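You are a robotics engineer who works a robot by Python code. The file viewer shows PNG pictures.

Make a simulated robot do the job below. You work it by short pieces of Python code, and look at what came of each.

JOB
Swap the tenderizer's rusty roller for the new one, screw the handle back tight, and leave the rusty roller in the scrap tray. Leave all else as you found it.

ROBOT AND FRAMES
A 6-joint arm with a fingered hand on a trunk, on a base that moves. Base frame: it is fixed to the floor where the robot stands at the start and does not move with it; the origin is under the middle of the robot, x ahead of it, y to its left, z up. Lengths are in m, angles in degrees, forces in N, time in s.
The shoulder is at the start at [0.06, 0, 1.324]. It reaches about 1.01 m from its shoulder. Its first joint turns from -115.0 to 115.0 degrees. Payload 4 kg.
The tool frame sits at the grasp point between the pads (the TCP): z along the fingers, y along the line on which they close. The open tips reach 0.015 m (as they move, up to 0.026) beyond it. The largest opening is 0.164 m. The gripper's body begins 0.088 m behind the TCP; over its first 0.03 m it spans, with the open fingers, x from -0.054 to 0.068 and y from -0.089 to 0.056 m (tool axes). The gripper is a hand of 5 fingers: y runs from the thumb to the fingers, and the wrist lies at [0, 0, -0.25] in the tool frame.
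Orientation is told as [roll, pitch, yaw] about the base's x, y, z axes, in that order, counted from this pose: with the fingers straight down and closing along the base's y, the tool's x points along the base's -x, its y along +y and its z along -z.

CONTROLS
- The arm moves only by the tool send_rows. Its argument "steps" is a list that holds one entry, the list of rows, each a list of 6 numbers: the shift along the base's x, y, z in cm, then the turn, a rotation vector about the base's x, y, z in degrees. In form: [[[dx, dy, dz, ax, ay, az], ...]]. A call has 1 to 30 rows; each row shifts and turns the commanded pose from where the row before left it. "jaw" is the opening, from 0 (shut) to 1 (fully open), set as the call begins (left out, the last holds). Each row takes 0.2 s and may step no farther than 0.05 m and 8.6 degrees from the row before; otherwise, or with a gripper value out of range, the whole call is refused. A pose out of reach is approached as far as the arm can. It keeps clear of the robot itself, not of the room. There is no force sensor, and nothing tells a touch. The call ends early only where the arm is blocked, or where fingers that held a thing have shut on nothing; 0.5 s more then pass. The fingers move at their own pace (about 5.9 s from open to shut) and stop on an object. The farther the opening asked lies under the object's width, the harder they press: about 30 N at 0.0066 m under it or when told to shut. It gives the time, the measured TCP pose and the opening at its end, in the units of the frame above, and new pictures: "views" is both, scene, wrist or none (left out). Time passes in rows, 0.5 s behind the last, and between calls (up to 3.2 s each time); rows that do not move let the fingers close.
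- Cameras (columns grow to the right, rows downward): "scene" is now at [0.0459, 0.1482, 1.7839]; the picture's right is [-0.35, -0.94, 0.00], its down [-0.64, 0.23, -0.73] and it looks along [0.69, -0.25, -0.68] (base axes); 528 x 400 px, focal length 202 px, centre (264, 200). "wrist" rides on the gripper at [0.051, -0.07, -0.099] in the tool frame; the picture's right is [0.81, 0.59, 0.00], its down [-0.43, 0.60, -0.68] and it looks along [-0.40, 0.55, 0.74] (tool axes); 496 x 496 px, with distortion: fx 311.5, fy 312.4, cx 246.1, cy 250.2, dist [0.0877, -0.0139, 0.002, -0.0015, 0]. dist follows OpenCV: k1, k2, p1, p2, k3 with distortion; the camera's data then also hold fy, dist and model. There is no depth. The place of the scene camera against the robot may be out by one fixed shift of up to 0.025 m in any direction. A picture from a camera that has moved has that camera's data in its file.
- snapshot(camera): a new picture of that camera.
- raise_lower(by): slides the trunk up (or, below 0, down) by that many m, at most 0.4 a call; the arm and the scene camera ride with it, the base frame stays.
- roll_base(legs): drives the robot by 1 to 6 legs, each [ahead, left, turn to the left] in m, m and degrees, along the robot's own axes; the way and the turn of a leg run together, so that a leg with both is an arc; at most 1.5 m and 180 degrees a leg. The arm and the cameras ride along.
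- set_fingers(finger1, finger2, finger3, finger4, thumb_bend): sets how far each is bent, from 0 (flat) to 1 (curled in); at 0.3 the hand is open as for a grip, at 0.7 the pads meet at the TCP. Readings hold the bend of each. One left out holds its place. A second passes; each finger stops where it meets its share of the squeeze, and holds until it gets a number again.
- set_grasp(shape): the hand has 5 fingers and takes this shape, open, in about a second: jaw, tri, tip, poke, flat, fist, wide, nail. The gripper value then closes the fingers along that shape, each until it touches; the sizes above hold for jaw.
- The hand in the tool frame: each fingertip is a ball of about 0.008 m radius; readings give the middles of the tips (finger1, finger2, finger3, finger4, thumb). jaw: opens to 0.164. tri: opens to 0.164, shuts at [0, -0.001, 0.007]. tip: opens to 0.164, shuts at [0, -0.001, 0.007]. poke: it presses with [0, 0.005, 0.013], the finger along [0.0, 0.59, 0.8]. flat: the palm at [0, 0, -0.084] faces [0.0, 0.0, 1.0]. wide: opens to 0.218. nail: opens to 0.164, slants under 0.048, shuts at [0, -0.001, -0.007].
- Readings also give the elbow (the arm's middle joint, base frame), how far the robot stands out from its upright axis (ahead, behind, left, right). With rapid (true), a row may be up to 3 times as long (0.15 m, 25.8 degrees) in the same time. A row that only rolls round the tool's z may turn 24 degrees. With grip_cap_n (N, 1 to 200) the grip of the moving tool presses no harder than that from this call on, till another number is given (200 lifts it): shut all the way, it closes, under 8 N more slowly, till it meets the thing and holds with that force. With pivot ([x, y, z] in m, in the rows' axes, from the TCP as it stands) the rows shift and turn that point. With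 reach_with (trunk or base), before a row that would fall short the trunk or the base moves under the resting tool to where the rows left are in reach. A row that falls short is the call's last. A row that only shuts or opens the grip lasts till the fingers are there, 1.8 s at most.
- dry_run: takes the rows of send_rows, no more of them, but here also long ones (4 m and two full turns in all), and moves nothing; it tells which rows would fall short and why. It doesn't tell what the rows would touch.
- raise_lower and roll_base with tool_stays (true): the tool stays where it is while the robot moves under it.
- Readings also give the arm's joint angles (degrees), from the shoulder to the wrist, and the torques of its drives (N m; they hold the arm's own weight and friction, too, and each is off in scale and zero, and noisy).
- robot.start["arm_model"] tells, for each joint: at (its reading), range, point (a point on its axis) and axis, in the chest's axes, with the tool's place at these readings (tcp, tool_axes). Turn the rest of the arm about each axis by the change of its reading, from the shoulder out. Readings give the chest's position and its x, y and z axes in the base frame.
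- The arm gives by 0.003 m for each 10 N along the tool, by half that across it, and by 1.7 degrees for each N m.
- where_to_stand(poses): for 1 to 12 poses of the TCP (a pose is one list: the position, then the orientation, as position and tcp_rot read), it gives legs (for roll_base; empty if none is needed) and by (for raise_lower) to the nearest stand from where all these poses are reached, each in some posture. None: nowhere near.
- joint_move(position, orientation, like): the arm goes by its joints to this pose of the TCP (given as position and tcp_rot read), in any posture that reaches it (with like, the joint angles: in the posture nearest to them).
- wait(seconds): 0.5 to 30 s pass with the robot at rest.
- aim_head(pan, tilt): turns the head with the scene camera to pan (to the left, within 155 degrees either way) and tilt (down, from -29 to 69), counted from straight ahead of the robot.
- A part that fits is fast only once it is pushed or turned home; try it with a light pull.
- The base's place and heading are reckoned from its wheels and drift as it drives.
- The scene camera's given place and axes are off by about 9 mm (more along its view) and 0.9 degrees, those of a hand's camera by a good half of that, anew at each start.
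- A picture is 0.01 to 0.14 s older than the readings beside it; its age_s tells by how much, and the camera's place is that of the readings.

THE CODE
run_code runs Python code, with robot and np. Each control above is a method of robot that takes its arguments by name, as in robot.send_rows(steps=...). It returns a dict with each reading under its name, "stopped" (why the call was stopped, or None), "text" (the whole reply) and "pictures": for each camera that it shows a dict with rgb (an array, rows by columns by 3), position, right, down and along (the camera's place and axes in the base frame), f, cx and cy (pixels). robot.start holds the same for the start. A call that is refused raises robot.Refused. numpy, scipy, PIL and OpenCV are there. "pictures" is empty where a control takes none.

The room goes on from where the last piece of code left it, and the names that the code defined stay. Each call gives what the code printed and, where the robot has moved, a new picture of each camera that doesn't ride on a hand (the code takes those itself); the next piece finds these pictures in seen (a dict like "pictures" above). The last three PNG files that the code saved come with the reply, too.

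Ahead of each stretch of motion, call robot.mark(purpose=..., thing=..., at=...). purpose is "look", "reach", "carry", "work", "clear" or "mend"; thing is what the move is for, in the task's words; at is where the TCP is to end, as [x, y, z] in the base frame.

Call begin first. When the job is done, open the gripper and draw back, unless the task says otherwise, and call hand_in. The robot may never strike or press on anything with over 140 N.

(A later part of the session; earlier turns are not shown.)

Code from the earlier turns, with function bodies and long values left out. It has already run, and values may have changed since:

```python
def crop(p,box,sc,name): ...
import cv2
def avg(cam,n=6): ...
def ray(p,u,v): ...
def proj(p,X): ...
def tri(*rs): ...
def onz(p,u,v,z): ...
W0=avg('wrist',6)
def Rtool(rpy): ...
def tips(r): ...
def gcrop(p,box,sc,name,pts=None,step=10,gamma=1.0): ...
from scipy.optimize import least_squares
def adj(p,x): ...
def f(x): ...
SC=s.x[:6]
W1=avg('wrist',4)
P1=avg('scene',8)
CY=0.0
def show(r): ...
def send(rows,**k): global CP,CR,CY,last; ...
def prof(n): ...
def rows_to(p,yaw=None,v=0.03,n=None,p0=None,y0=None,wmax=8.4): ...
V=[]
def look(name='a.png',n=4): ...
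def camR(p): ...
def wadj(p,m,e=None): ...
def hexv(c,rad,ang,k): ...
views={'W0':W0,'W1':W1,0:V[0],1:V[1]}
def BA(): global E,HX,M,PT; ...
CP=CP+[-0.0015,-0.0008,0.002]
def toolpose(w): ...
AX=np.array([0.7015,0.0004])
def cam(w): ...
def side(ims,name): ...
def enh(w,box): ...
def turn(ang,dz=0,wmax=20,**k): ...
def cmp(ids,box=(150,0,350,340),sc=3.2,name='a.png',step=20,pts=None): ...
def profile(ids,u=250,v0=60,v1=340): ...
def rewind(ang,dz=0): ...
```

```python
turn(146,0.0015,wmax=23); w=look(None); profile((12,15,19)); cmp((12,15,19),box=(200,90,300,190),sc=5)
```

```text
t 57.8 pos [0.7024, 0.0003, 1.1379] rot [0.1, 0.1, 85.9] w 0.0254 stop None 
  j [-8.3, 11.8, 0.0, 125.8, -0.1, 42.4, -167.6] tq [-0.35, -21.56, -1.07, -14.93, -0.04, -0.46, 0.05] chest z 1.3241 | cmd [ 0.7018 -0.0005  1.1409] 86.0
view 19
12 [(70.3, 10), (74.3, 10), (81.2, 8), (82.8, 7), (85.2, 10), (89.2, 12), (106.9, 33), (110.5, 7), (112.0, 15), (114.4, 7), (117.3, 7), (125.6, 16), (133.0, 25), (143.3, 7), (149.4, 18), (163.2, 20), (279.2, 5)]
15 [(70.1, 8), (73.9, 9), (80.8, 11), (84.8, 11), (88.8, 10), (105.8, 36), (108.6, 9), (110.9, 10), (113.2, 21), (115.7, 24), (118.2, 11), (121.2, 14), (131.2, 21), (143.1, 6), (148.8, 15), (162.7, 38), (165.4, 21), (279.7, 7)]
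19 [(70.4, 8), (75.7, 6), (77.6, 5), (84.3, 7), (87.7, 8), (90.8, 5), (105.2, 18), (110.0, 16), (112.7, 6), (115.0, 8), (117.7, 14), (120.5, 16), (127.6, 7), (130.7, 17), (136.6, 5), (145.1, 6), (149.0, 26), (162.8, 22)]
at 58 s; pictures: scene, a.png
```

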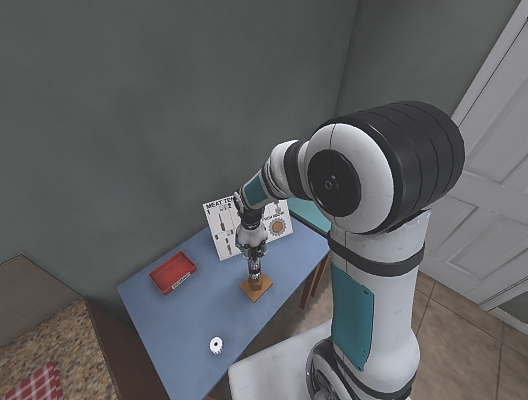

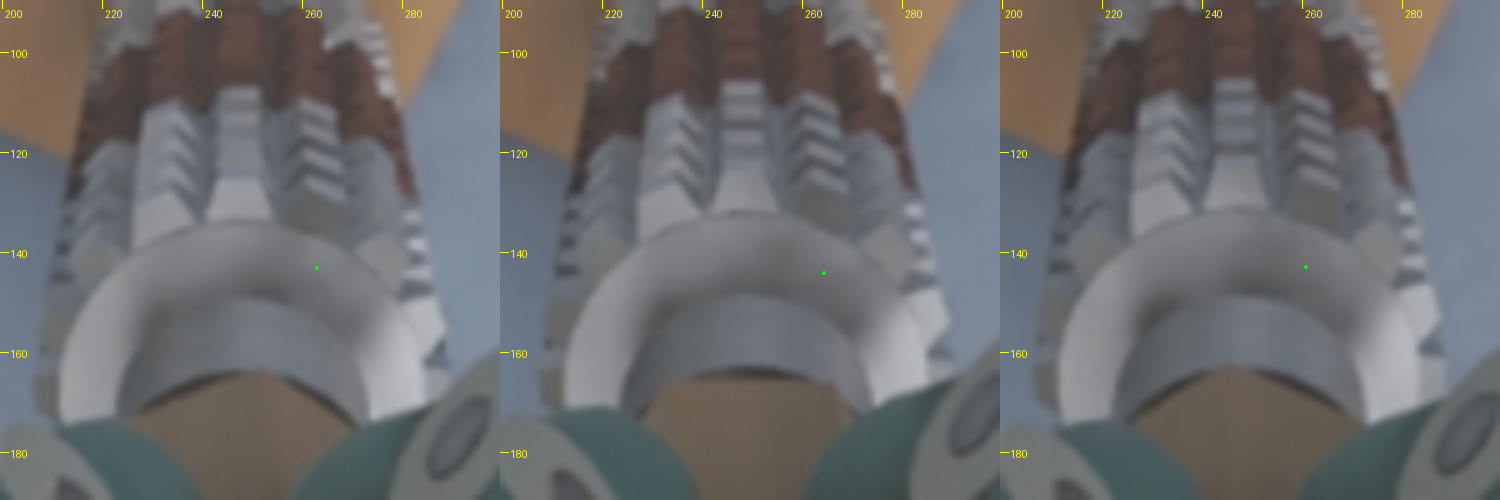

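```python
TOT=1381
def stroke_off():
    global TOT
    rewind(-336,-0.0033)
    send([[0]*6],jaw=0.0,grip_cap_n=12)
    turn(336,0.0045,wmax=23.9); TOT+=336; print(TOT,last['fingertips']); w=look(None)
    print('deficit',CP[2]-last['position'][2])
stroke_off(); profile((19,20)); cmp((19,20))
```

```text
t 62.0 pos [0.7022, 0.0002, 1.1379] rot [-0.1, -0.1, 109.9] w 0.0476 stop None 
  j [-8.1, 11.9, 0.0, 125.8, 0.2, 42.2, 168.2] tq [-0.74, -16.11, -0.81, -11.31, -0.03, -0.09, 0.07] chest z 1.325 | cmd [ 0.7018 -0.0005  1.1376] -250.0
t 63.9 pos [0.703, -0.0006, 1.1371] rot [0.0, -0.2, 109.9] w 0.0287 stop None 
  j [-8.0, 12.1, 0.0, 125.7, 0.3, 42.3, 168.0] tq [0.19, -17.13, -0.95, -12.08, -0.12, -0.31, 0.01] chest z 1.325 | cmd [ 0.7018 -0.0005  1.1376] -250.0
t 67.5 pos [0.7028, -0.0008, 1.1391] rot [0.2, -0.1, 86.3] w 0.0283 stop None 
  j [-8.0, 11.7, 0.0, 125.8, 0.3, 42.7, -168.5] tq [-0.15, -21.78, -1.03, -14.4, -0.23, -0.07, 0.05] chest z 1.3241 | cmd [ 0.7018 -0.0005  1.1421] 86.0
1717 [[0.0186, -0.0055, 0.0065], [0.0101, 0.0149, 0.007], [-0.0115, 0.0162, 0.0062], [-0.0208, -0.0071, 0.0057], [0.0002, -0.022, 0.0057]]
view 20
deficit 0.0029999999999996696
19 [(70.4, 8), (75.7, 6), (77.6, 5), (84.3, 7), (87.7, 8), (90.8, 5), (105.2, 18), (110.0, 16), (112.7, 6), (115.0, 8), (117.7, 14), (120.5, 16), (127.6, 7), (130.7, 17), (136.6, 5), (145.1, 6), (149.0, 26), (162.8, 22)]
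20 [(69.7, 8), (74.9, 10), (83.0, 5), (86.1, 7), (89.3, 18), (90.9, 34), (103.3, 9), (108.3, 19), (113.0, 8), (128.9, 19), (130.8, 7), (143.5, 7), (147.7, 24), (161.6, 30), (164.0, 21), (277.8, 8)]
at 67 s; pictures: scene, a.png
```

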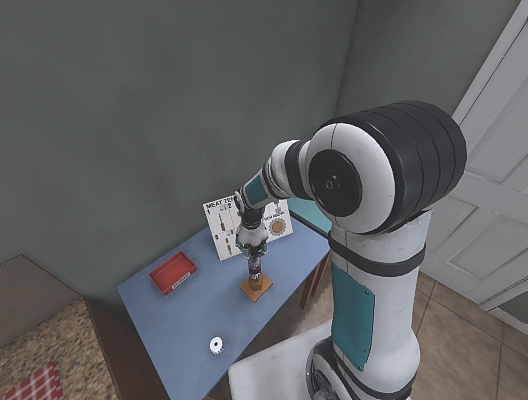

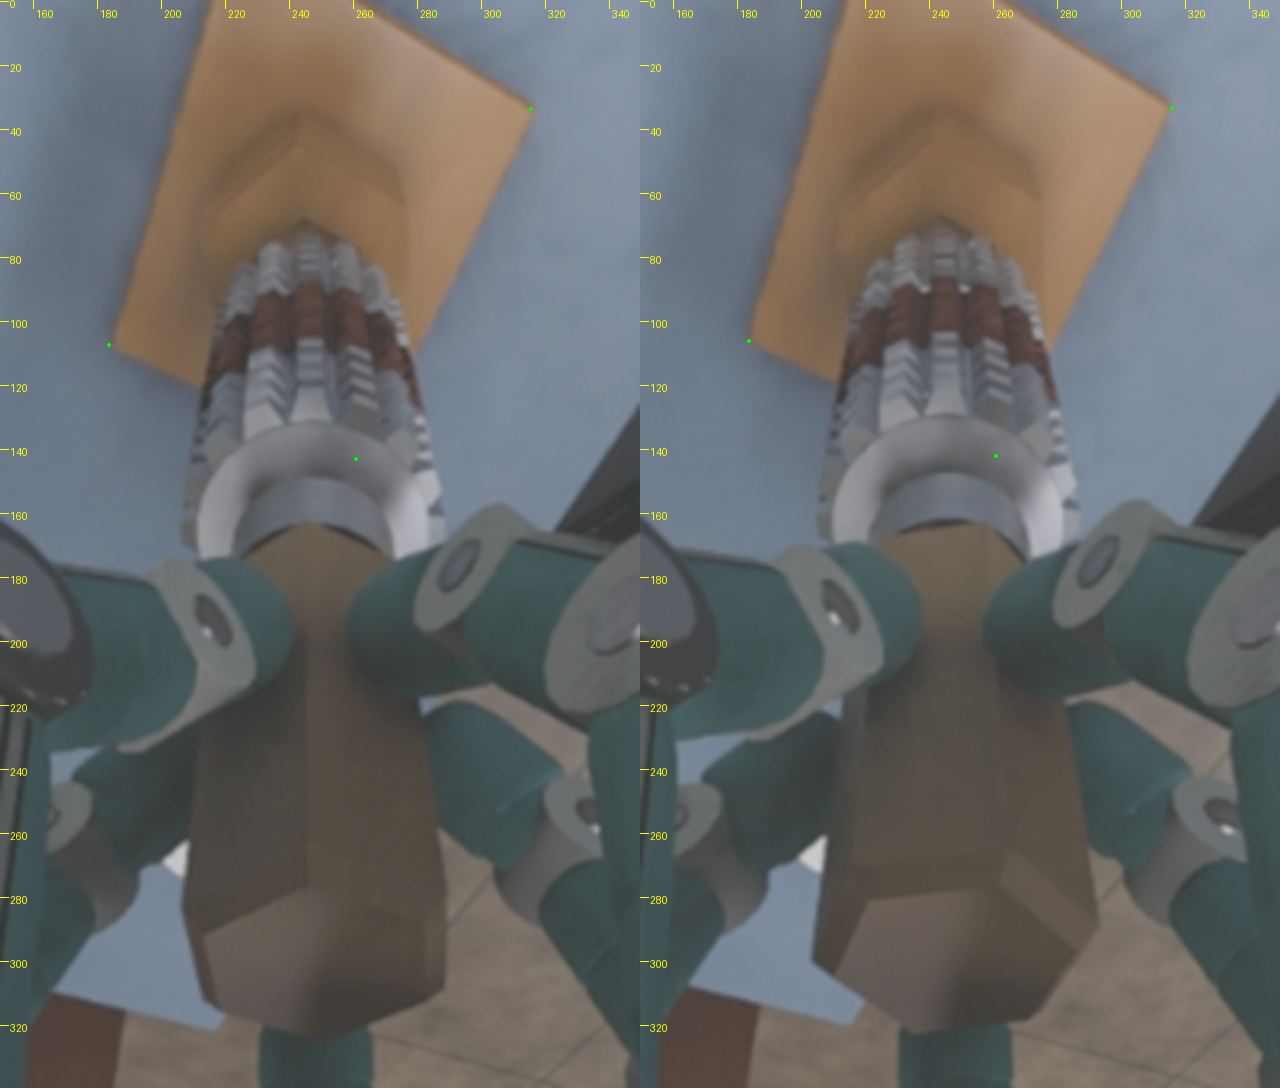

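```python
for i in range(2):
    stroke_off()
    if CP[2]-last['position'][2]<0.0017 or last['stopped']: break
ids=list(range(20,len(V))); profile(ids); cmp(ids,sc=2.5)
```

```text
t 71.4 pos [0.7026, 0.0007, 1.1381] rot [0.1, -0.4, 109.6] w 0.0478 stop None 
  j [-7.9, 12.0, 0.0, 125.7, 0.6, 42.4, 168.0] tq [-0.47, -16.75, -1.03, -10.89, -0.18, -0.06, 0.04] chest z 1.3246 | cmd [ 0.7018 -0.0005  1.1388] -250.0
t 73.1 pos [0.7027, 0.0007, 1.1378] rot [0.2, -0.3, 109.6] w 0.0276 stop None 
  j [-8.0, 12.1, 0.0, 125.7, 0.5, 42.4, 167.8] tq [-0.11, -16.5, -1.25, -11.38, -0.09, -0.04, 0.19] chest z 1.3246 | cmd [ 0.7018 -0.0005  1.1388] -250.0
t 76.7 pos [0.7032, -0.0006, 1.1414] rot [-0.1, 0.1, 86.1] w 0.0277 stop None 
  j [-8.2, 11.4, 0.0, 125.6, 0.0, 42.8, -167.9] tq [-0.55, -16.31, -1.12, -12.34, -0.17, 0.02, 0.0] chest z 1.3246 | cmd [ 0.7018 -0.0005  1.1433] 86.0
2053 [[0.0198, -0.0078, 0.0067], [0.0129, 0.0184, 0.0066], [-0.0121, 0.0172, 0.0064], [-0.0196, -0.0076, 0.0055], [-0.0003, -0.0215, 0.0069]]
view 21
deficit 0.0019000000000002348
t 80.7 pos [0.7022, 0.0003, 1.1403] rot [0.0, 0.1, 109.5] w 0.047 stop None 
  j [-8.2, 11.6, 0.0, 125.7, 0.0, 42.6, 168.6] tq [-0.48, -15.83, -0.66, -10.71, -0.25, -0.2, -0.02] chest z 1.3246 | cmd [ 0.7018 -0.0005  1.14  ] -250.0
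t 82.4 pos [0.7026, 0.0005, 1.1398] rot [0.0, 0.0, 109.7] w 0.026 stop None 
  j [-8.2, 11.7, 0.0, 125.8, 0.0, 42.5, 168.3] tq [0.69, -16.71, -0.96, -10.38, -0.12, 0.06, -0.03] chest z 1.3246 | cmd [ 0.7018 -0.0005  1.14  ] -250.0
t 86.0 pos [0.7028, 0.0011, 1.1445] rot [0.1, -0.1, 86.0] w 0.0255 stop None 
  j [-8.0, 11.3, 0.0, 125.6, 0.4, 43.1, -168.3] tq [0.66, -16.72, -0.89, -12.11, -0.4, -0.34, 0.1] chest z 1.3246 | cmd [ 0.7018 -0.0005  1.1445] 86.0
2389 [[0.0265, 0.0015, 0.0072], [0.0082, 0.0133, 0.0052], [-0.0049, 0.0097, 0.0018], [-0.0107, -0.0001, 0.0013], [0.0, -0.0273, 0.0092]]
view 22
deficit 6.661338147750939e-16
20 [(69.7, 8), (74.9, 10), (83.0, 5), (86.1, 7), (89.3, 18), (90.9, 34), (103.3, 9), (108.3, 19), (113.0, 8), (128.9, 19), (130.8, 7), (143.5, 7), (147.7, 24), (161.6, 30), (164.0, 21), (277.8, 8)]
21 [(70.6, 8), (74.2, 6), (84.0, 6), (87.1, 13), (104.0, 18), (108.3, 15), (110.9, 13), (113.3, 14), (115.9, 9), (118.3, 11), (128.4, 17), (130.8, 9), (142.9, 5), (147.0, 7), (150.0, 22), (163.8, 33), (166.2, 16)]
22 [(67.0, 11), (69.9, 8), (74.9, 6), (77.3, 11), (79.9, 18), (95.2, 31), (99.8, 15), (101.9, 13), (104.0, 10), (106.1, 10), (108.6, 9), (111.1, 5), (119.6, 22), (134.0, 6), (147.7, 15), (296.0, 6), (304.4, 9)]
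at 86 s; pictures: scene, a.png
```

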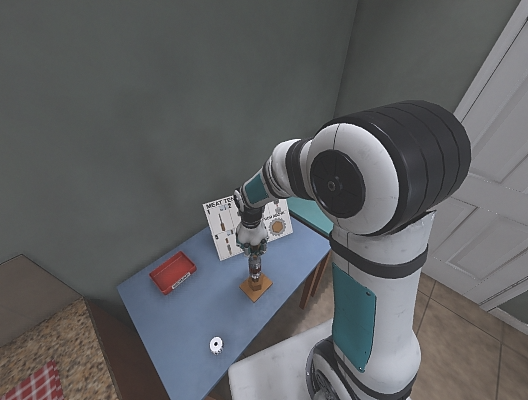

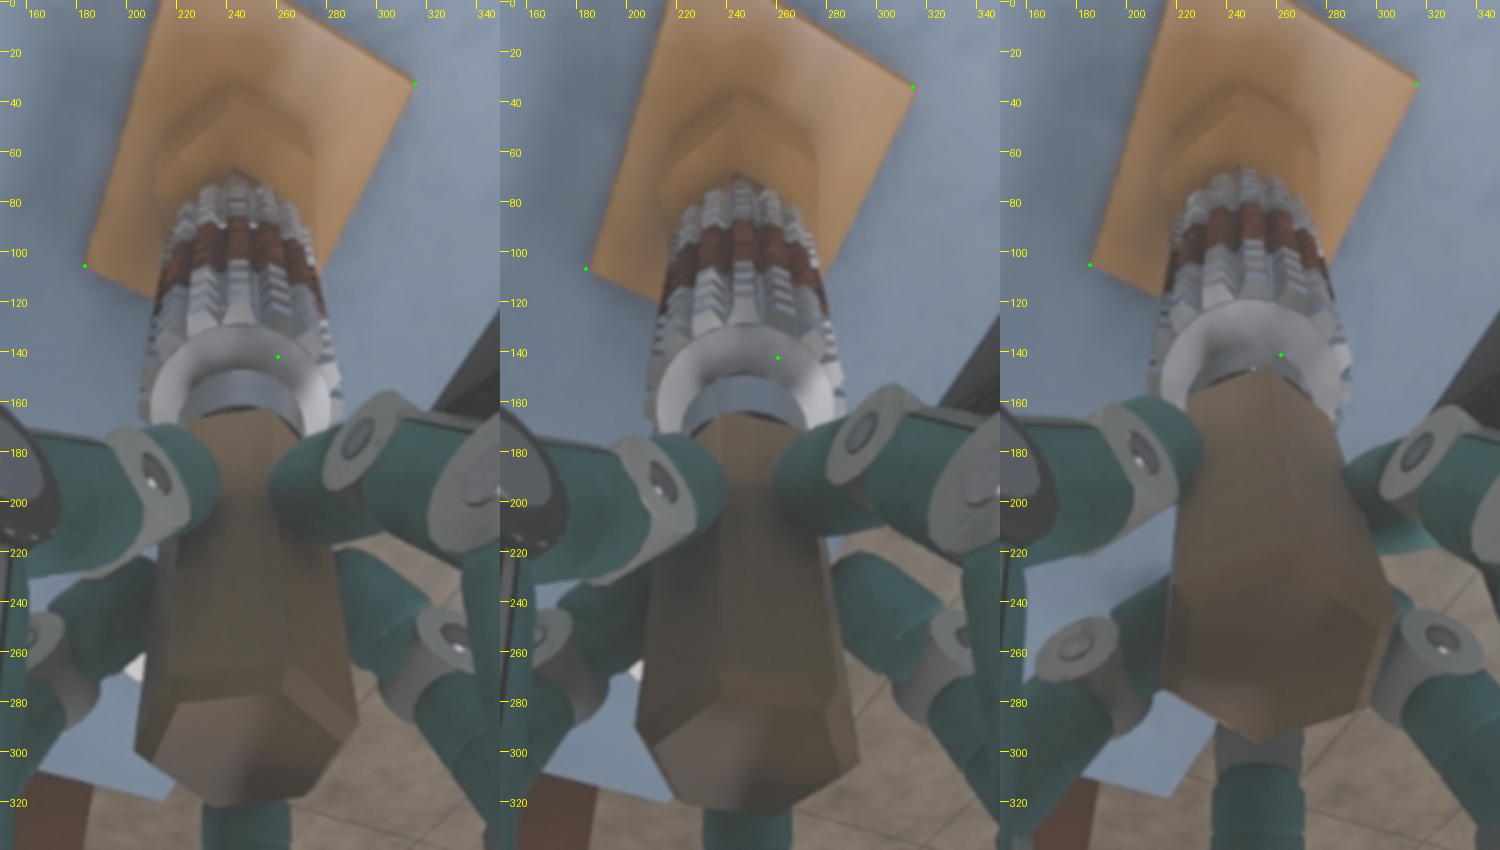

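```python
robot.mark(purpose='mend',thing="tenderizer's handle (centre the grip)",at=[*AX,1.141])
send([[0,0,-0.35,0,0,0],[0]*6,[0]*6],jaw=0.27); print(last['fingertips']); look(None)
send([[0]*6],jaw=0.15); print(last['fingertips']); look(None)
cmp((23,24)); profile((23,24))
```

```text
t 87.1 pos [0.7023, -0.0004, 1.1397] rot [0.0, -0.1, 85.8] w 0.0449 stop None 
  j [-8.2, 11.6, 0.0, 125.7, 0.3, 42.6, -167.8] tq [-0.23, -15.73, -0.99, -11.17, -0.17, -0.01, -0.04] chest z 1.3246 | cmd [ 0.7018 -0.0005  1.141 ] 86.0
[[0.032, -0.0041, 0.0065], [0.0153, 0.0225, 0.0057], [-0.0116, 0.0191, 0.0028], [-0.021, -0.0049, 0.0039], [0.0009, -0.0344, 0.0076]]
view 23
t 88.8 pos [0.7022, -0.0004, 1.1394] rot [0.0, -0.2, 85.8] w 0.0301 stop None 
  j [-8.2, 11.6, 0.0, 125.7, 0.3, 42.5, -167.8] tq [-0.08, -16.45, -0.84, -11.55, -0.17, -0.1, 0.01] chest z 1.3246 | cmd [ 0.7018 -0.0005  1.141 ] 86.0
[[0.0206, -0.0073, 0.0063], [0.013, 0.0169, 0.0061], [-0.0118, 0.0164, 0.0067], [-0.0202, -0.0073, 0.0058], [-0.0007, -0.0216, 0.0063]]
view 24
23 [(68.4, 8), (72.2, 9), (74.6, 10), (78.9, 12), (80.9, 13), (83.1, 7), (85.9, 20), (103.2, 35), (105.9, 15), (108.0, 19), (110.3, 23), (112.9, 27), (115.3, 15), (118.0, 16), (120.9, 6), (127.9, 9), (130.1, 9), (137.2, 6), (142.2, 8), (147.2, 30), (160.8, 24), (274.1, 9)]
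24 [(68.2, 9), (72.4, 12), (78.8, 9), (80.9, 9), (83.2, 5), (85.8, 22), (103.3, 34), (105.9, 17), (108.1, 19), (110.5, 20), (113.1, 25), (115.6, 12), (118.1, 13), (121.0, 5), (127.9, 10), (130.1, 9), (143.6, 8), (147.5, 23), (160.9, 29), (162.7, 11), (275.6, 5)]
at 89 s; pictures: scene, a.png
```

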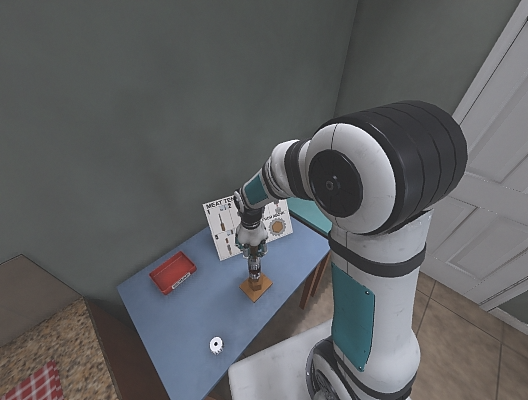

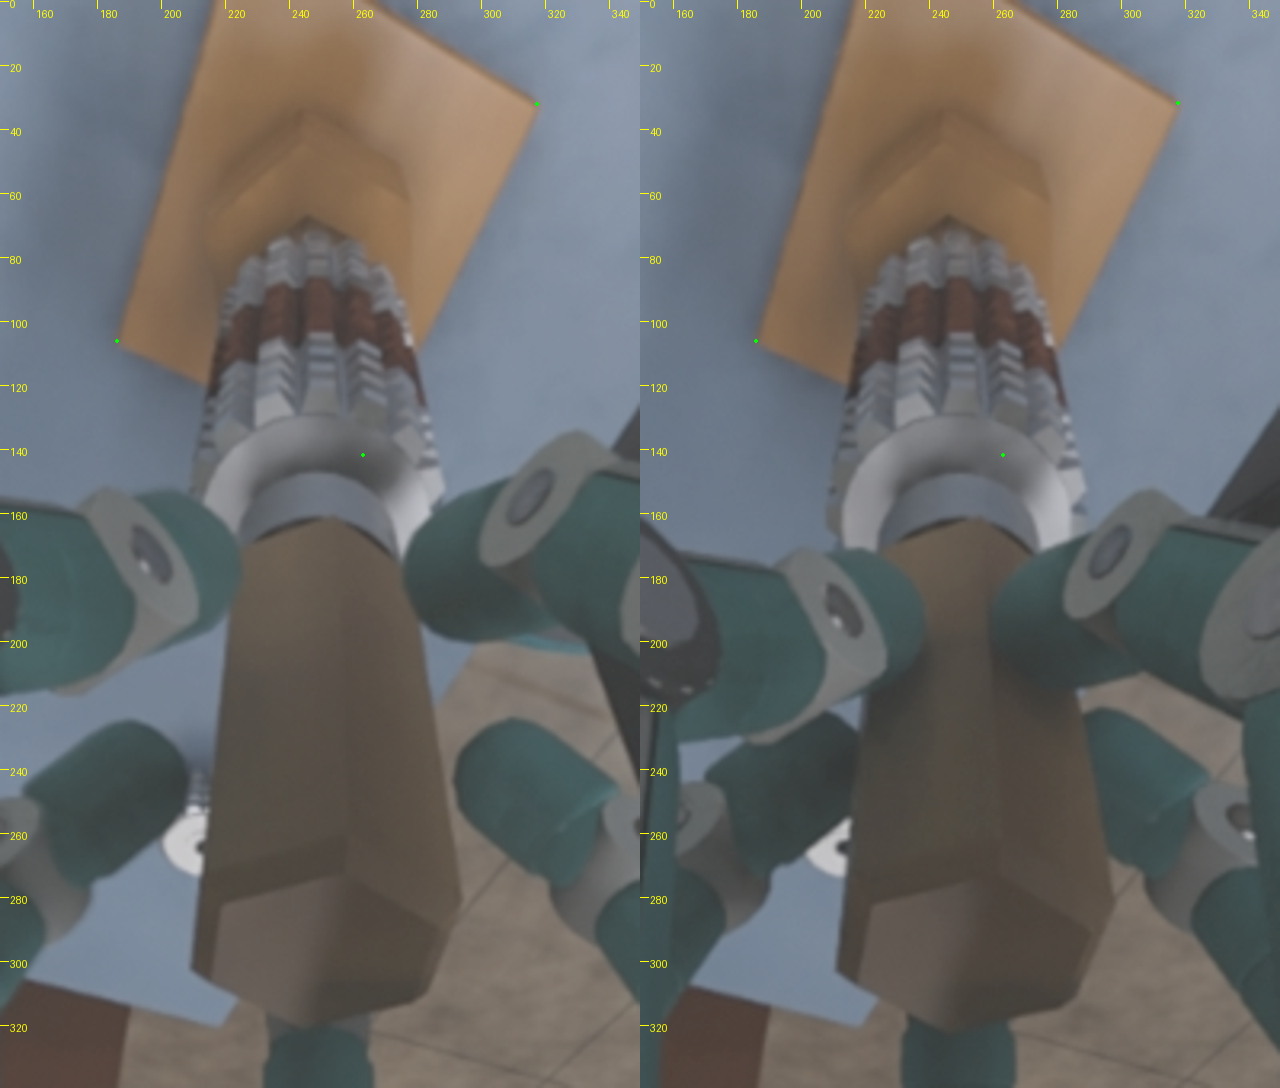

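```python
HS=np.array([0.765,0.17])
robot.mark(purpose='carry',thing="tenderizer's handle",at=[*HS,0.918])
send([[0,0,d,0,0,0] for d in (0.2,0.4,0.6,0.9,1.2,0.7)]); print(last['fingertips']); look(None)
cmp((24,25)); profile((24,25))
```

```text
t 90.4 pos [0.7034, -0.0006, 1.1806] rot [-0.1, -0.2, 85.8] w 0.031 stop None 
  j [-7.9, 7.1, 0.0, 124.3, 0.3, 48.4, -168.0] tq [-0.19, -14.76, -0.82, -12.27, -0.05, -0.11, -0.02] chest z 1.3246 | cmd [ 0.7018 -0.0005  1.181 ] 86.0
[[0.0203, -0.0071, 0.0057], [0.0114, 0.0167, 0.0043], [-0.012, 0.017, 0.0051], [-0.0202, -0.0073, 0.0058], [-0.0008, -0.021, 0.0065]]
view 25
24 [(68.2, 9), (72.4, 12), (78.8, 9), (80.9, 9), (83.2, 5), (85.8, 22), (103.3, 34), (105.9, 17), (108.1, 19), (110.5, 20), (113.1, 25), (115.6, 12), (118.1, 13), (121.0, 5), (127.9, 10), (130.1, 9), (143.6, 8), (147.5, 23), (160.9, 29), (162.7, 11), (275.6, 5)]
25 [(65.3, 7), (72.2, 15), (75.5, 6), (85.3, 24), (89.1, 16), (90.7, 10), (93.0, 13), (95.0, 11), (97.0, 9), (98.9, 8), (106.0, 34), (122.8, 9), (131.2, 31), (134.8, 10), (145.6, 14), (161.0, 34), (277.4, 9), (322.9, 5)]
at 90 s; pictures: scene, a.png
```

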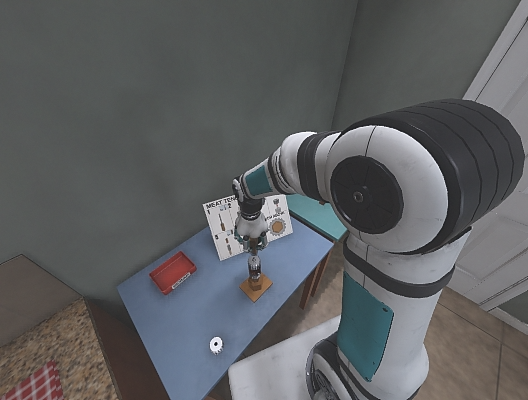

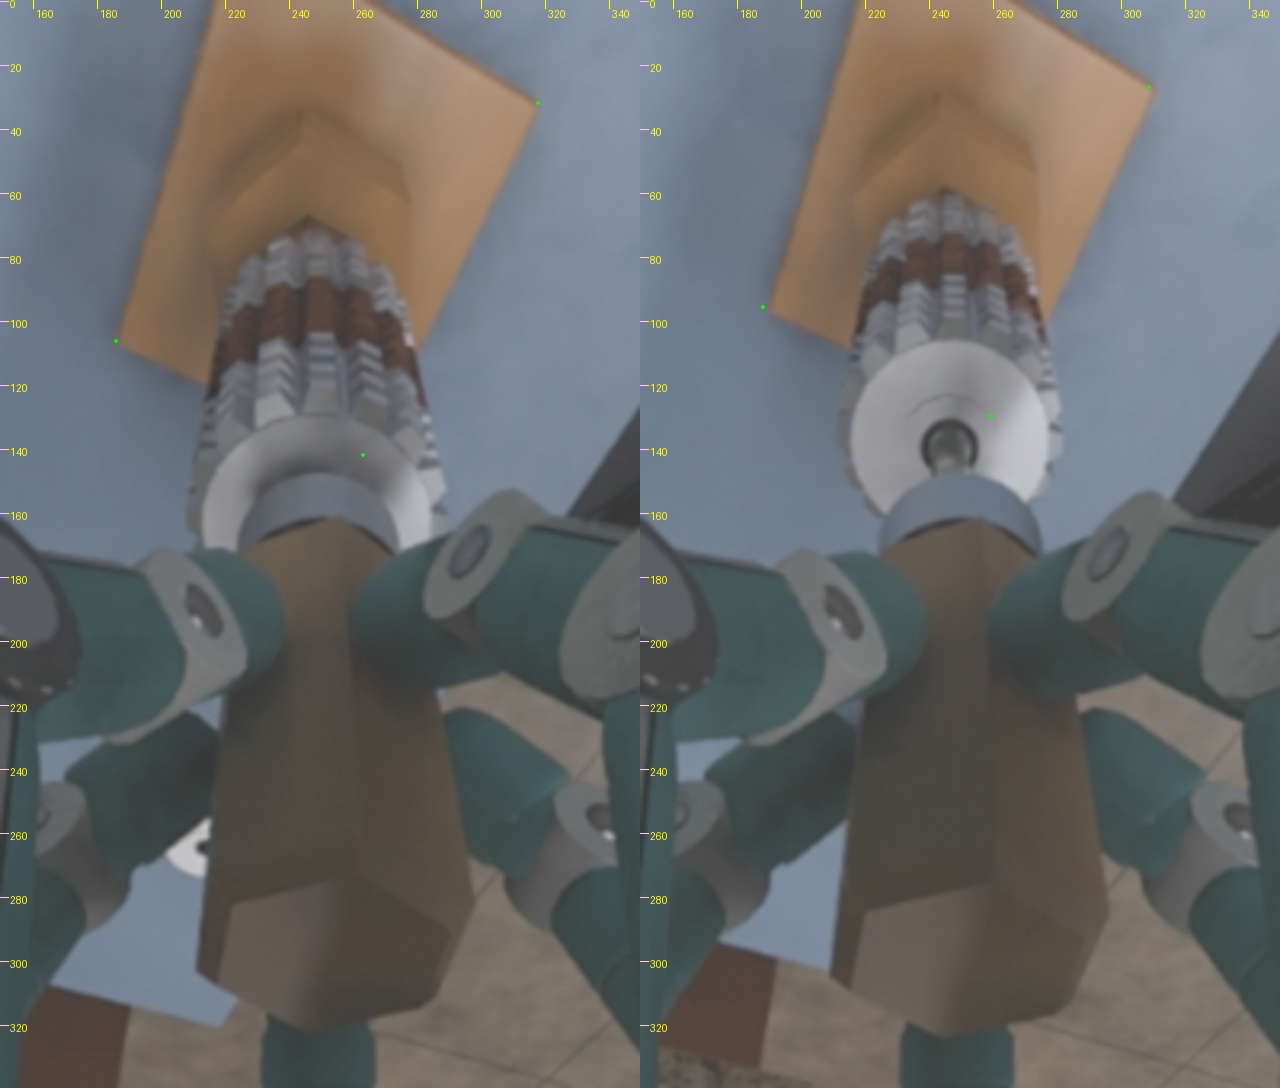

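```python
from scipy.ndimage import map_coordinates
def edge_along(w,p,nrm,L=4,ch=None):
    s=np.arange(-L,L+.01,.25); t=np.array([-nrm[1],nrm[0]]); acc=0
    for k in(-1,0,1):
        q=np.array(p)[None]+s[:,None]*nrm+k*t
        acc=acc+np.stack([map_coordinates(w['rgb'][...,c].astype(float),[q[:,1],q[:,0]],order=1) for c in range(3)],1)
    g=np.linalg.norm(np.gradient(cv2.GaussianBlur(acc/3,(1,0),sigmaX=0.01,sigmaY=2),axis=0),axis=1); i=np.argmax(g)
    return np.array(p)+s[i]*nrm,g[i]*4
def line_pts(w,a,b,n=8,L=4):
    a=np.array(a,float);b=np.array(b,float); t=(b-a)/np.linalg.norm(b-a); nr=np.array([-t[1],t[0]])
    return [edge_along(w,a+(b-a)*s,nr,L)[0] for s in np.linspace(0,1,n)]
C={v:wadj(views[v],M,E[v]) for v in views}; C[25]=cam(V[25]); C[24]=cam(V[24])
def fitcirc(ob,z0,c=None):
    def f(x): return [ (np.linalg.norm(onz2(C[v],u,w,x[1])[:2]-(x[2:4] if c is None else c))-x[0])*1000 for v,u,w in ob]
    s=least_squares(f,[.02,z0]+([*AX] if c is None else []),x_scale=.001); print(s.x.round(4),np.round(s.fun,1)); return s.x
def onz2(p,u,v,z):
    o,d=ray(p,u,v); return (o+d*(z-o[2])/d[2])
fitcirc([(0,269.5,60.3),(0,238.7,94),(1,246,101.5),(1,216.2,131),(1,275.7,131),(2,250,134),(25,247,106),(25,216,137),(25,277.5,137),('W1',371,180.5),('W1',341.5,205),('W1',390.5,195)],1.07)
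fitcirc([(0,268.5,72.3),(0,247.6,93),(1,246,112),(1,226,131),(1,266,131),(2,250,147.3),('W1',370,188.5),('W1',349.5,206)],1.07,AX)
print('ferrule bottom in hand',[ (z,np.linalg.norm(onz2(C[24],250,147.3,z)[:2]-AX).round(4)) for z in (1.07,1.075,1.08)])
gcrop(W0,(140,0,420,220),4,'a.png',gamma=.7); gcrop(W0,(140,120,240,180),11,'b.png',gamma=.7); gcrop(W1,(260,255,390,360),8,'c.png',gamma=.7)
```

```text
[ 0.0214  1.0656  0.7012 -0.0005] [ 0.2 -0.9  1.1 -0.1  0.5  0.2 -0.9 -1.7  1.5 -0.6  0.8 -0.1]
[0.0148 1.067 ] [-0.1  0.1  0.5 -0.7  0.1  0.1 -0.5  0.5]
ferrule bottom in hand [(1.07, np.float64(0.0123)), (1.075, np.float64(0.0145)), (1.08, np.float64(0.0167))]
at 90 s; pictures: a.png, b.png, c.png
```

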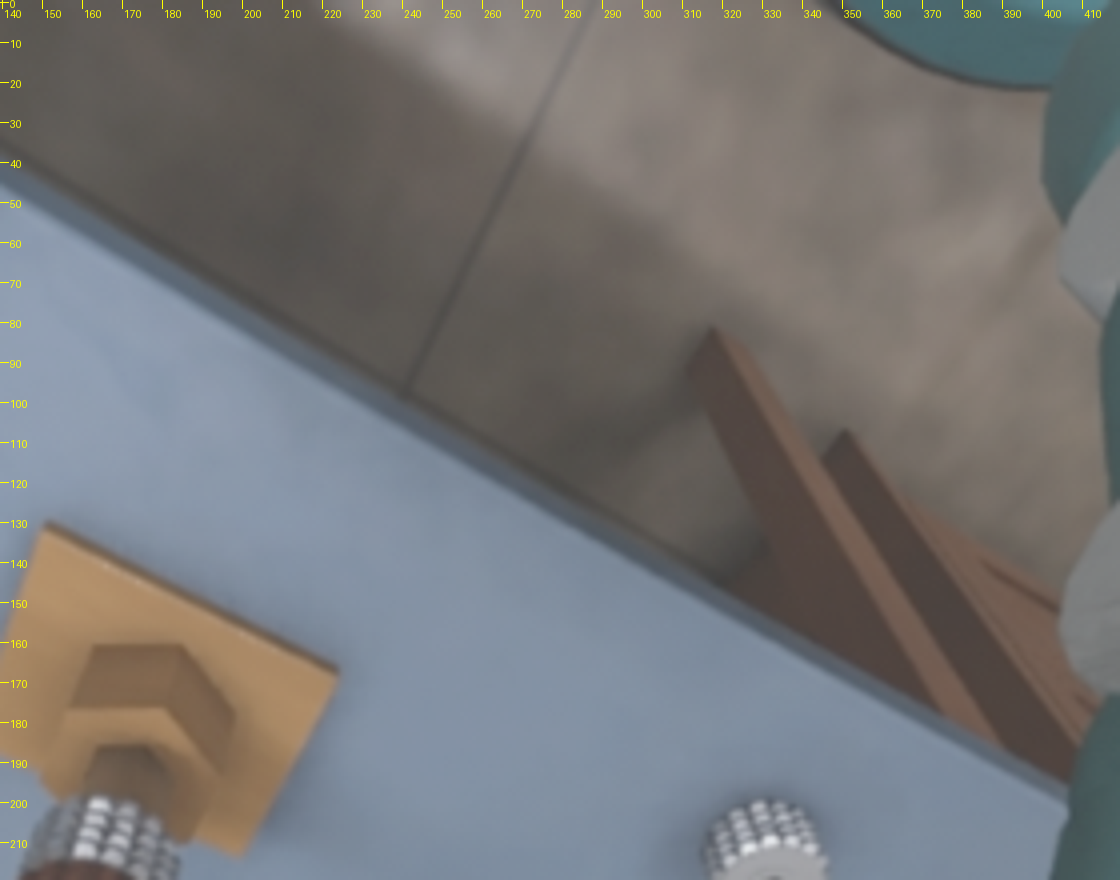

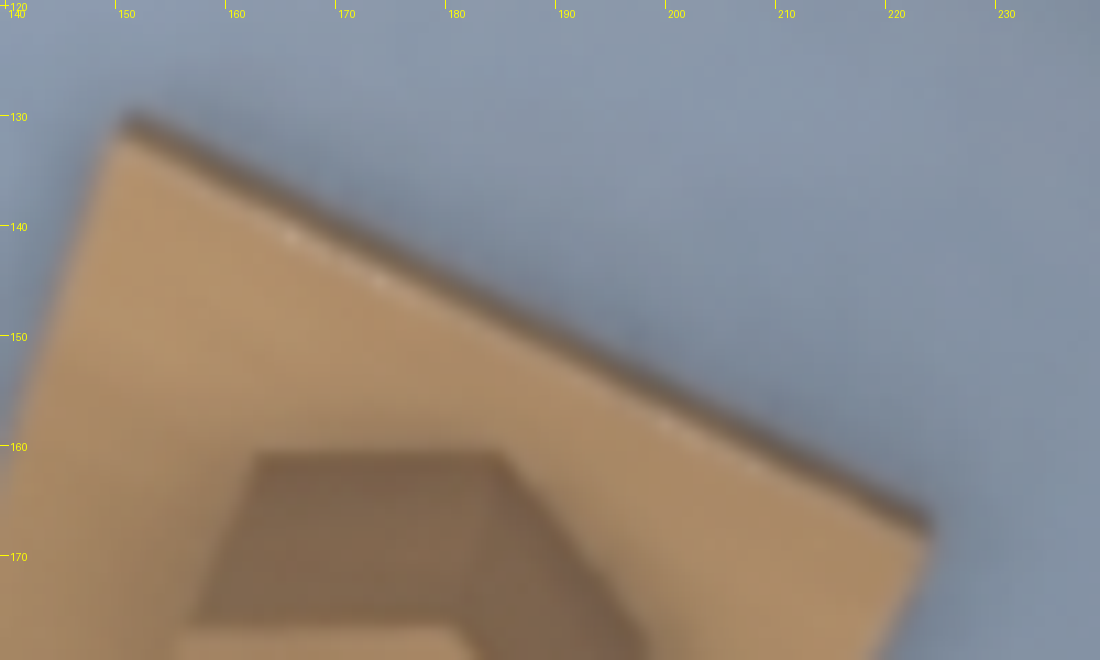

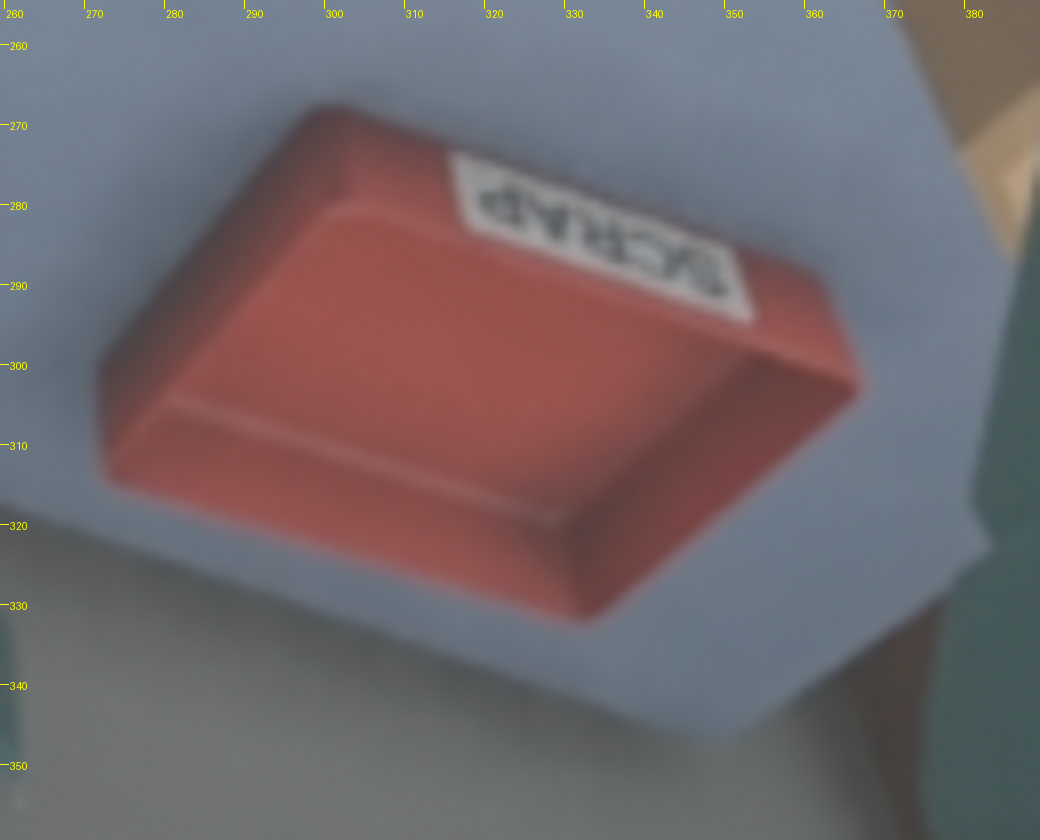

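```python
X=onz2(C['W0'],185,149.6,0.8604); nn=np.array([.905,.425])
for z in (0.856,0.854,0.852,0.85): print(z,(onz2(C['W0'],186.1,147.3,z)-X)[:2]@nn)
C[7]=cam(V[7]); C[4]=cam(V[4])
ob=[('W0',p) for p in line_pts(W0,(145,48.7),(400,197.5),L=2.5)]+[(1,p) for p in line_pts(V[1],(3,17),(68,65),4)]+[(1,p) for p in line_pts(V[1],(283,217),(335,253),4)]+[(2,p) for p in line_pts(V[2],(395,106),(490,35),5)]+[(0,p) for p in line_pts(V[0],(125,3),(112,35),3)]+[(4,p) for p in line_pts(V[4],(5,116),(105,145),4)]+[(4,p) for p in line_pts(V[4],(445,249),(475,258),2)]
s=least_squares(lambda x:[(onz2(C[v],*p,x[0])[:2]@[np.cos(x[1]),np.sin(x[1])]-x[2])*1000 for v,p in ob],[.855,.44,.49],x_scale=.001); print(s.x,np.round(s.fun,1))
Q1=adj(P1,SC)
for a,b in [((272,314.5),(180.3,250.7)),((332.5,333.3),(148.5,274)),((368,303),(162,291)),((301.5,279.5),(194,264))]:
    print(tri(ray(C['W1'],*a),ray(Q1,*b)),onz(C['W1'],*a,0.887))
for a in [(299.5,266.5),(362,288.5),(271,300)]: print(onz(C['W1'],*a,0.853))
print('new',tri(ray(C['W0'],332.3,222.0),ray(Q1,215.2,343.6),ray(cam(V[23]),213,264.3)),tri(ray(C['W0'],332.3,222.0),ray(cam(V[23]),213,264.3)))
```

```text
0.856 -0.0020440277328958437
0.854 -0.001077310623504288
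0.852 -0.00011059351411283892
0.85 0.0008561235952787166
[0.84992178 0.44141235 0.49509449] [-0.3 -0.2 -0.4 -0.7 -0.5  0.2  0.6  0.8 -3.6  1.3  0.8  1.   0.9  0.5  0.5  0.5  1.   1.   1.2  0.9  0.8  1.3 -0.8 -0.8 -0.5 -0.5 -0.2 -1.1 -1.8 -1.8]
(array([0.9931, 0.3093, 0.8859]), [0.0011, 0.0011]) [0.991  0.3071 0.887 ]
(array([0.9149, 0.4563, 0.886 ]), [0.0009, 0.0009]) [0.9133 0.4538 0.887 ]
(array([0.8039, 0.3947, 0.8884]), [0.0035, 0.0035]) [0.801  0.3931 0.887 ]
(array([0.8856, 0.25  , 0.8863]), [0.0055, 0.0055]) [0.8797 0.2448 0.887 ]
[0.8779 0.2425 0.853 ]
[0.8003 0.3839 0.853 ]
[0.9861 0.2994 0.853 ]
new (array([0.5356, 0.2128, 0.8846]), [0.0008, 0.0012, 0.0009]) (array([0.5356, 0.2114, 0.8855]), [0.0004, 0.0004])
at 90 s; pictures: none, as the robot has not moved
```

```python
from scipy.special import comb
def bez(ctrl,yaw=None,v=0.04,n=None,end=0.35,start=0.4):
    P=np.array([CP]+[np.array(c,float) for c in ctrl]); k=len(P)-1; t=np.linspace(0,1,400)[:,None]
    B=sum(comb(k,i)*t**i*(1-t)**(k-i)*P[i] for i in range(k+1)); s=np.r_[0,np.cumsum(np.linalg.norm(np.diff(B,axis=0),axis=1))]
    dy=0 if yaw is None else yaw-CY
    def pr(n):
        w=np.ones(n); w[0]=start; w[1]=min(1,(1+start)/2+.1); w[-1]=end; w[-2]=min(w[-2],(1+end)/2); return w/w.sum()
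    if n is None:
        n=3
        while pr(n).max()*s[-1]>v or pr(n).max()*abs(dy)>8.4: n+=1
    w=pr(n); q=np.r_[0,np.cumsum(w)]*s[-1]; X=np.stack([np.interp(q,s,B[:,i]) for i in range(3)],1)
    return [list(np.r_[(X[i+1]-X[i])*100,0,0,dy*w[i]]) for i in range(n)]
rows=bez([[*HS,1.19],[*HS,1.15],[*HS,0.924]],end=.25)
print(np.cumsum(np.array(rows)[:,:3],0).round(1)[[1,3,5,7]]); print(robot.dry_run(steps=[rows])['text'])
send(rows); print(last['fingertips']); look('a.png'); cmp((25,26),name='b.png')
```

```text
[[  1.6   4.4   0.1]
 [  4.3  11.6  -1. ]
 [  5.9  16.   -6.8]
 [  6.3  16.9 -14.5]]
every row is in reach
fingertips at the last pose, as now bent (base frame): [[0.771, 0.15, 0.919], [0.748, 0.16, 0.919], [0.75, 0.184, 0.919], [0.774, 0.19, 0.918], [0.787, 0.169, 0.918]]
t 93.2 pos [0.7656, 0.1694, 0.9243] rot [0.0, -0.1, 85.8] w 0.0314 stop None 
  j [-25.8, 51.0, 0.0, 101.0, 0.4, 27.7, -150.3] tq [-0.24, -27.9, -1.07, -8.8, -0.19, -0.23, 0.14] chest z 1.3238 | cmd [0.765 0.17  0.924] 86.0
[[0.0203, -0.0071, 0.0057], [0.0114, 0.0167, 0.0043], [-0.012, 0.017, 0.0051], [-0.0202, -0.0073, 0.0058], [-0.0008, -0.021, 0.0065]]
view 26
at 93 s; pictures: scene, a.png, b.png
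```

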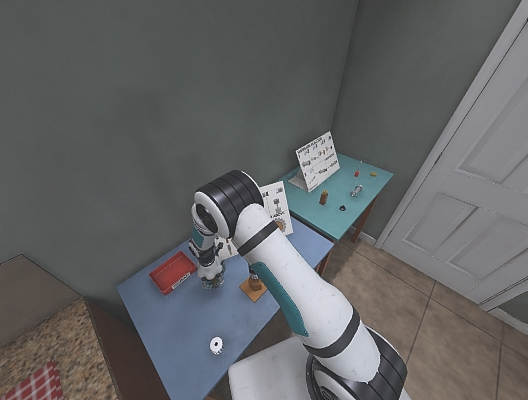

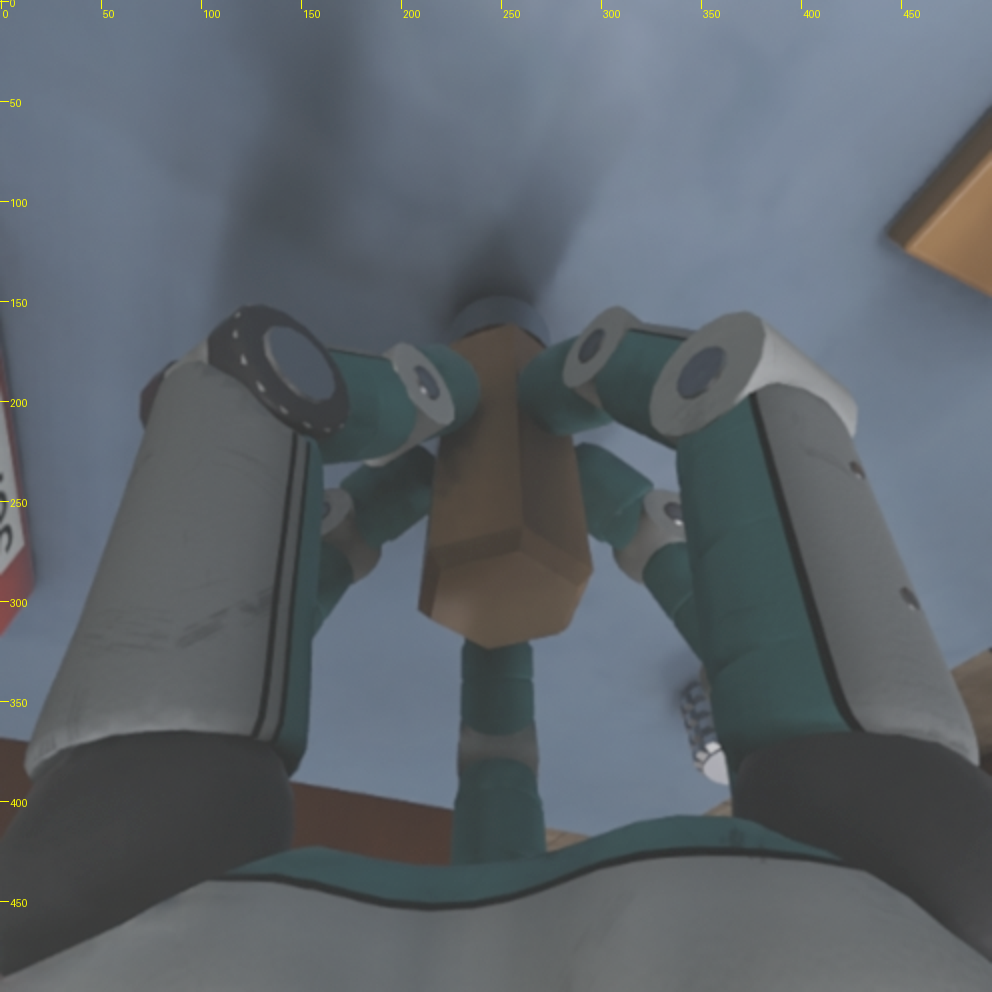

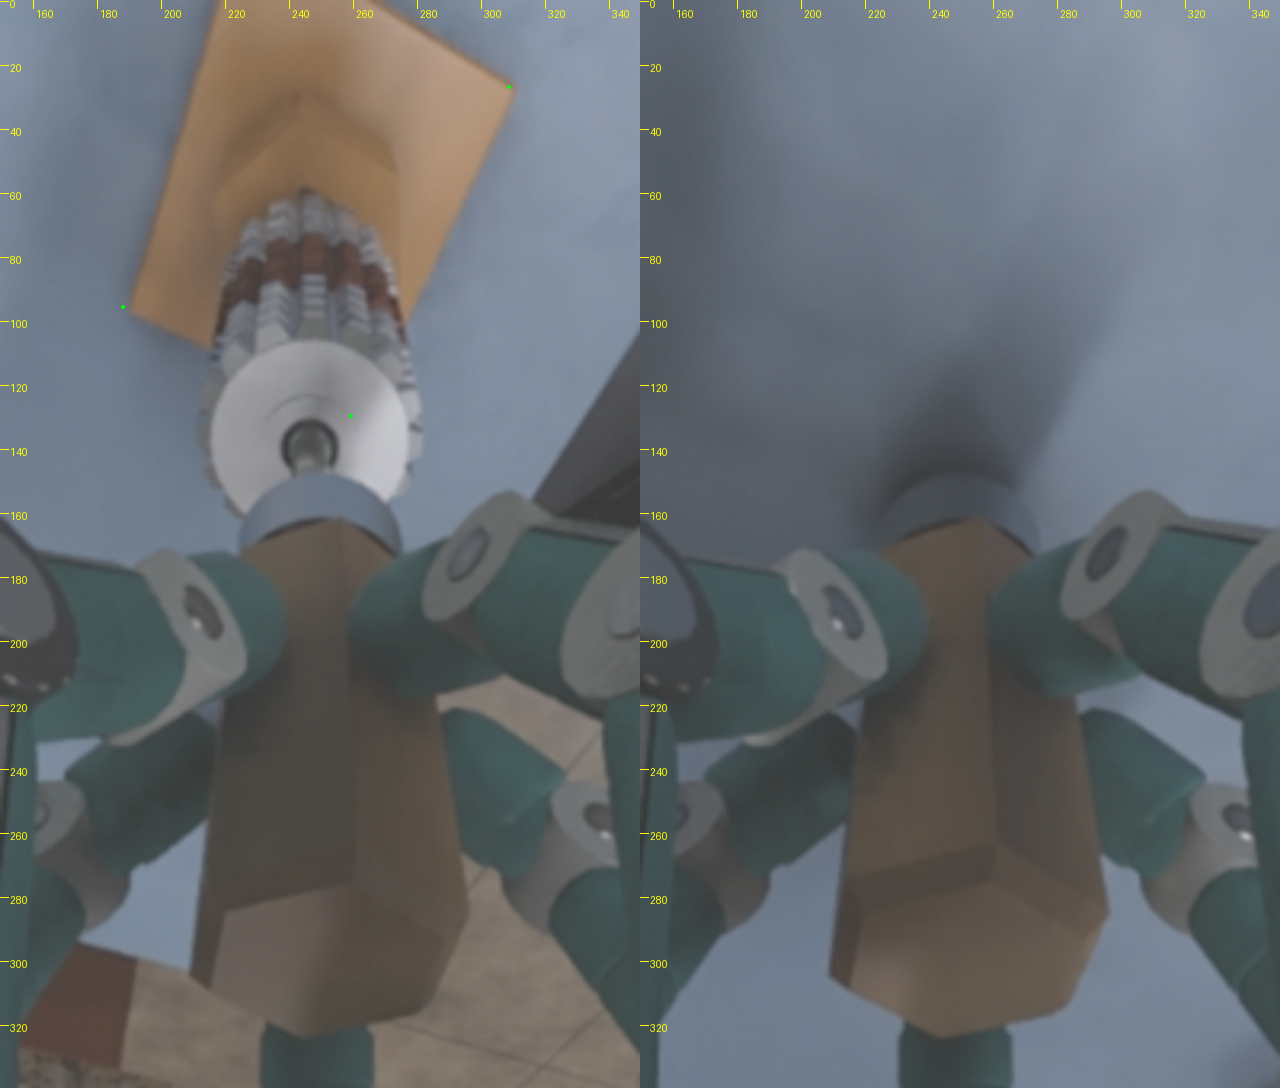

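```python
c=cam(V[26]); print(proj(c,PT['D']),[proj(c,[*PT['D'][:2],z]).round(1) for z in (.856,.852,.848)])
gcrop(V[26],(430,95,480,145),12,'a.png',proj(c,[PT['D'],[*PT['D'][:2],.852]]),gamma=.7)
send([[0,0,-.4,0,0,0],[0,0,-.3,0,0,0],[0,0,-.15,0,0,0]])
for i in range(3):
    if last['joint torques'][1]>-25.8: break
    send([[0,0,-.15,0,0,0]])
look(None); profile((26,27))
```

```text
[[450.3608632  120.48144933]] [array([[446. , 117.1]]), array([[442.4, 114.3]]), array([[438.9, 111.6]])]
t 94.0 pos [0.7659, 0.1707, 0.9173] rot [-0.1, -0.2, 85.8] w 0.0314 stop None 
  j [-25.8, 52.1, 0.0, 100.6, 0.3, 27.0, -150.3] tq [-0.39, -26.08, -0.71, -8.75, -0.06, -0.11, 0.09] chest z 1.3239 | cmd [0.765  0.17   0.9155] 86.0
t 94.6 pos [0.7661, 0.1711, 0.9169] rot [-0.1, -0.2, 85.8] w 0.0314 stop None 
  j [-25.8, 52.3, 0.0, 100.4, 0.4, 27.0, -150.3] tq [-0.72, -24.8, -0.95, -7.21, -0.02, -0.35, 0.11] chest z 1.3251 | cmd [0.765 0.17  0.914] 86.0
view 27
26 [(147.6, 5), (161.1, 6), (163.2, 9), (322.8, 14)]
27 [(161.1, 6), (163.3, 8), (323.8, 13)]
at 95 s; pictures: scene, a.png
```

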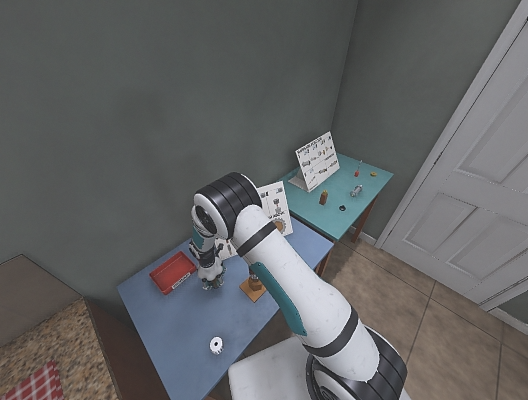

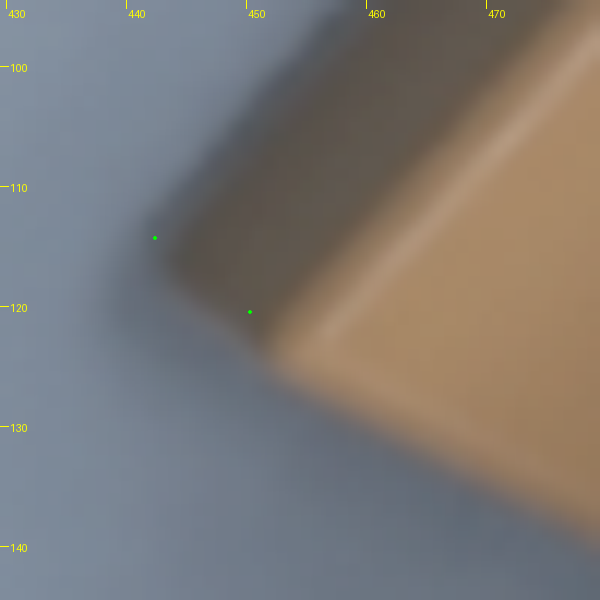

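```python
HZ=0.917; HSr=np.array([0.7659,0.1705])
robot.mark(purpose='clear',thing="tenderizer's handle",at=[*HS,0.98])
send([[0,0,0.1,0,0,0],[0]*6,[0]*6],jaw=0.46); look(None)
OFF=np.array([0.0007,0.0005]) # reading minus command
AC=AX-OFF+[0.0005,-0.0002]
robot.mark(purpose='reach',thing="top roller",at=[*AX,1.058])
rows=bez([[*HS,1.1],[*HS,1.17],[*AC,1.18],[*AC,1.115]],v=.045)
print((CP+np.cumsum(np.array(rows)[:,:3],0)/100).round(3))
send(rows); look('a.png'); cmp((27,28),name='b.png')
```

```text
t 95.6 pos [0.7665, 0.1705, 0.9152] rot [0.0, -0.2, 85.8] w 0.043 stop None 
  j [-25.9, 52.5, 0.0, 100.4, 0.4, 26.9, -150.3] tq [-0.33, -26.98, -1.14, -7.96, -0.09, -0.19, -0.03] chest z 1.3239 | cmd [0.765 0.17  0.915] 86.0
view 28
[[ 0.765  0.17   0.932]
 [ 0.765  0.17   0.965]
 [ 0.764  0.168  1.007]
 [ 0.763  0.164  1.048]
 [ 0.759  0.153  1.088]
 [ 0.751  0.132  1.123]
 [ 0.739  0.099  1.145]
 [ 0.724  0.061  1.154]
 [ 0.71   0.023  1.146]
 [ 0.703  0.003  1.129]
 [ 0.701 -0.     1.115]]
t 98.6 pos [0.7009, -0.0018, 1.1153] rot [0.1, -0.2, 85.8] w 0.0749 stop None 
  j [-7.8, 14.4, 0.0, 126.8, 0.5, 38.7, -168.4] tq [-0.68, -18.07, -1.13, -10.39, -0.18, -0.23, 0.05] chest z 1.3231 | cmd [ 0.7013 -0.0003  1.115 ] 86.0
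view 29
at 99 s; pictures: scene, a.png, b.png
```

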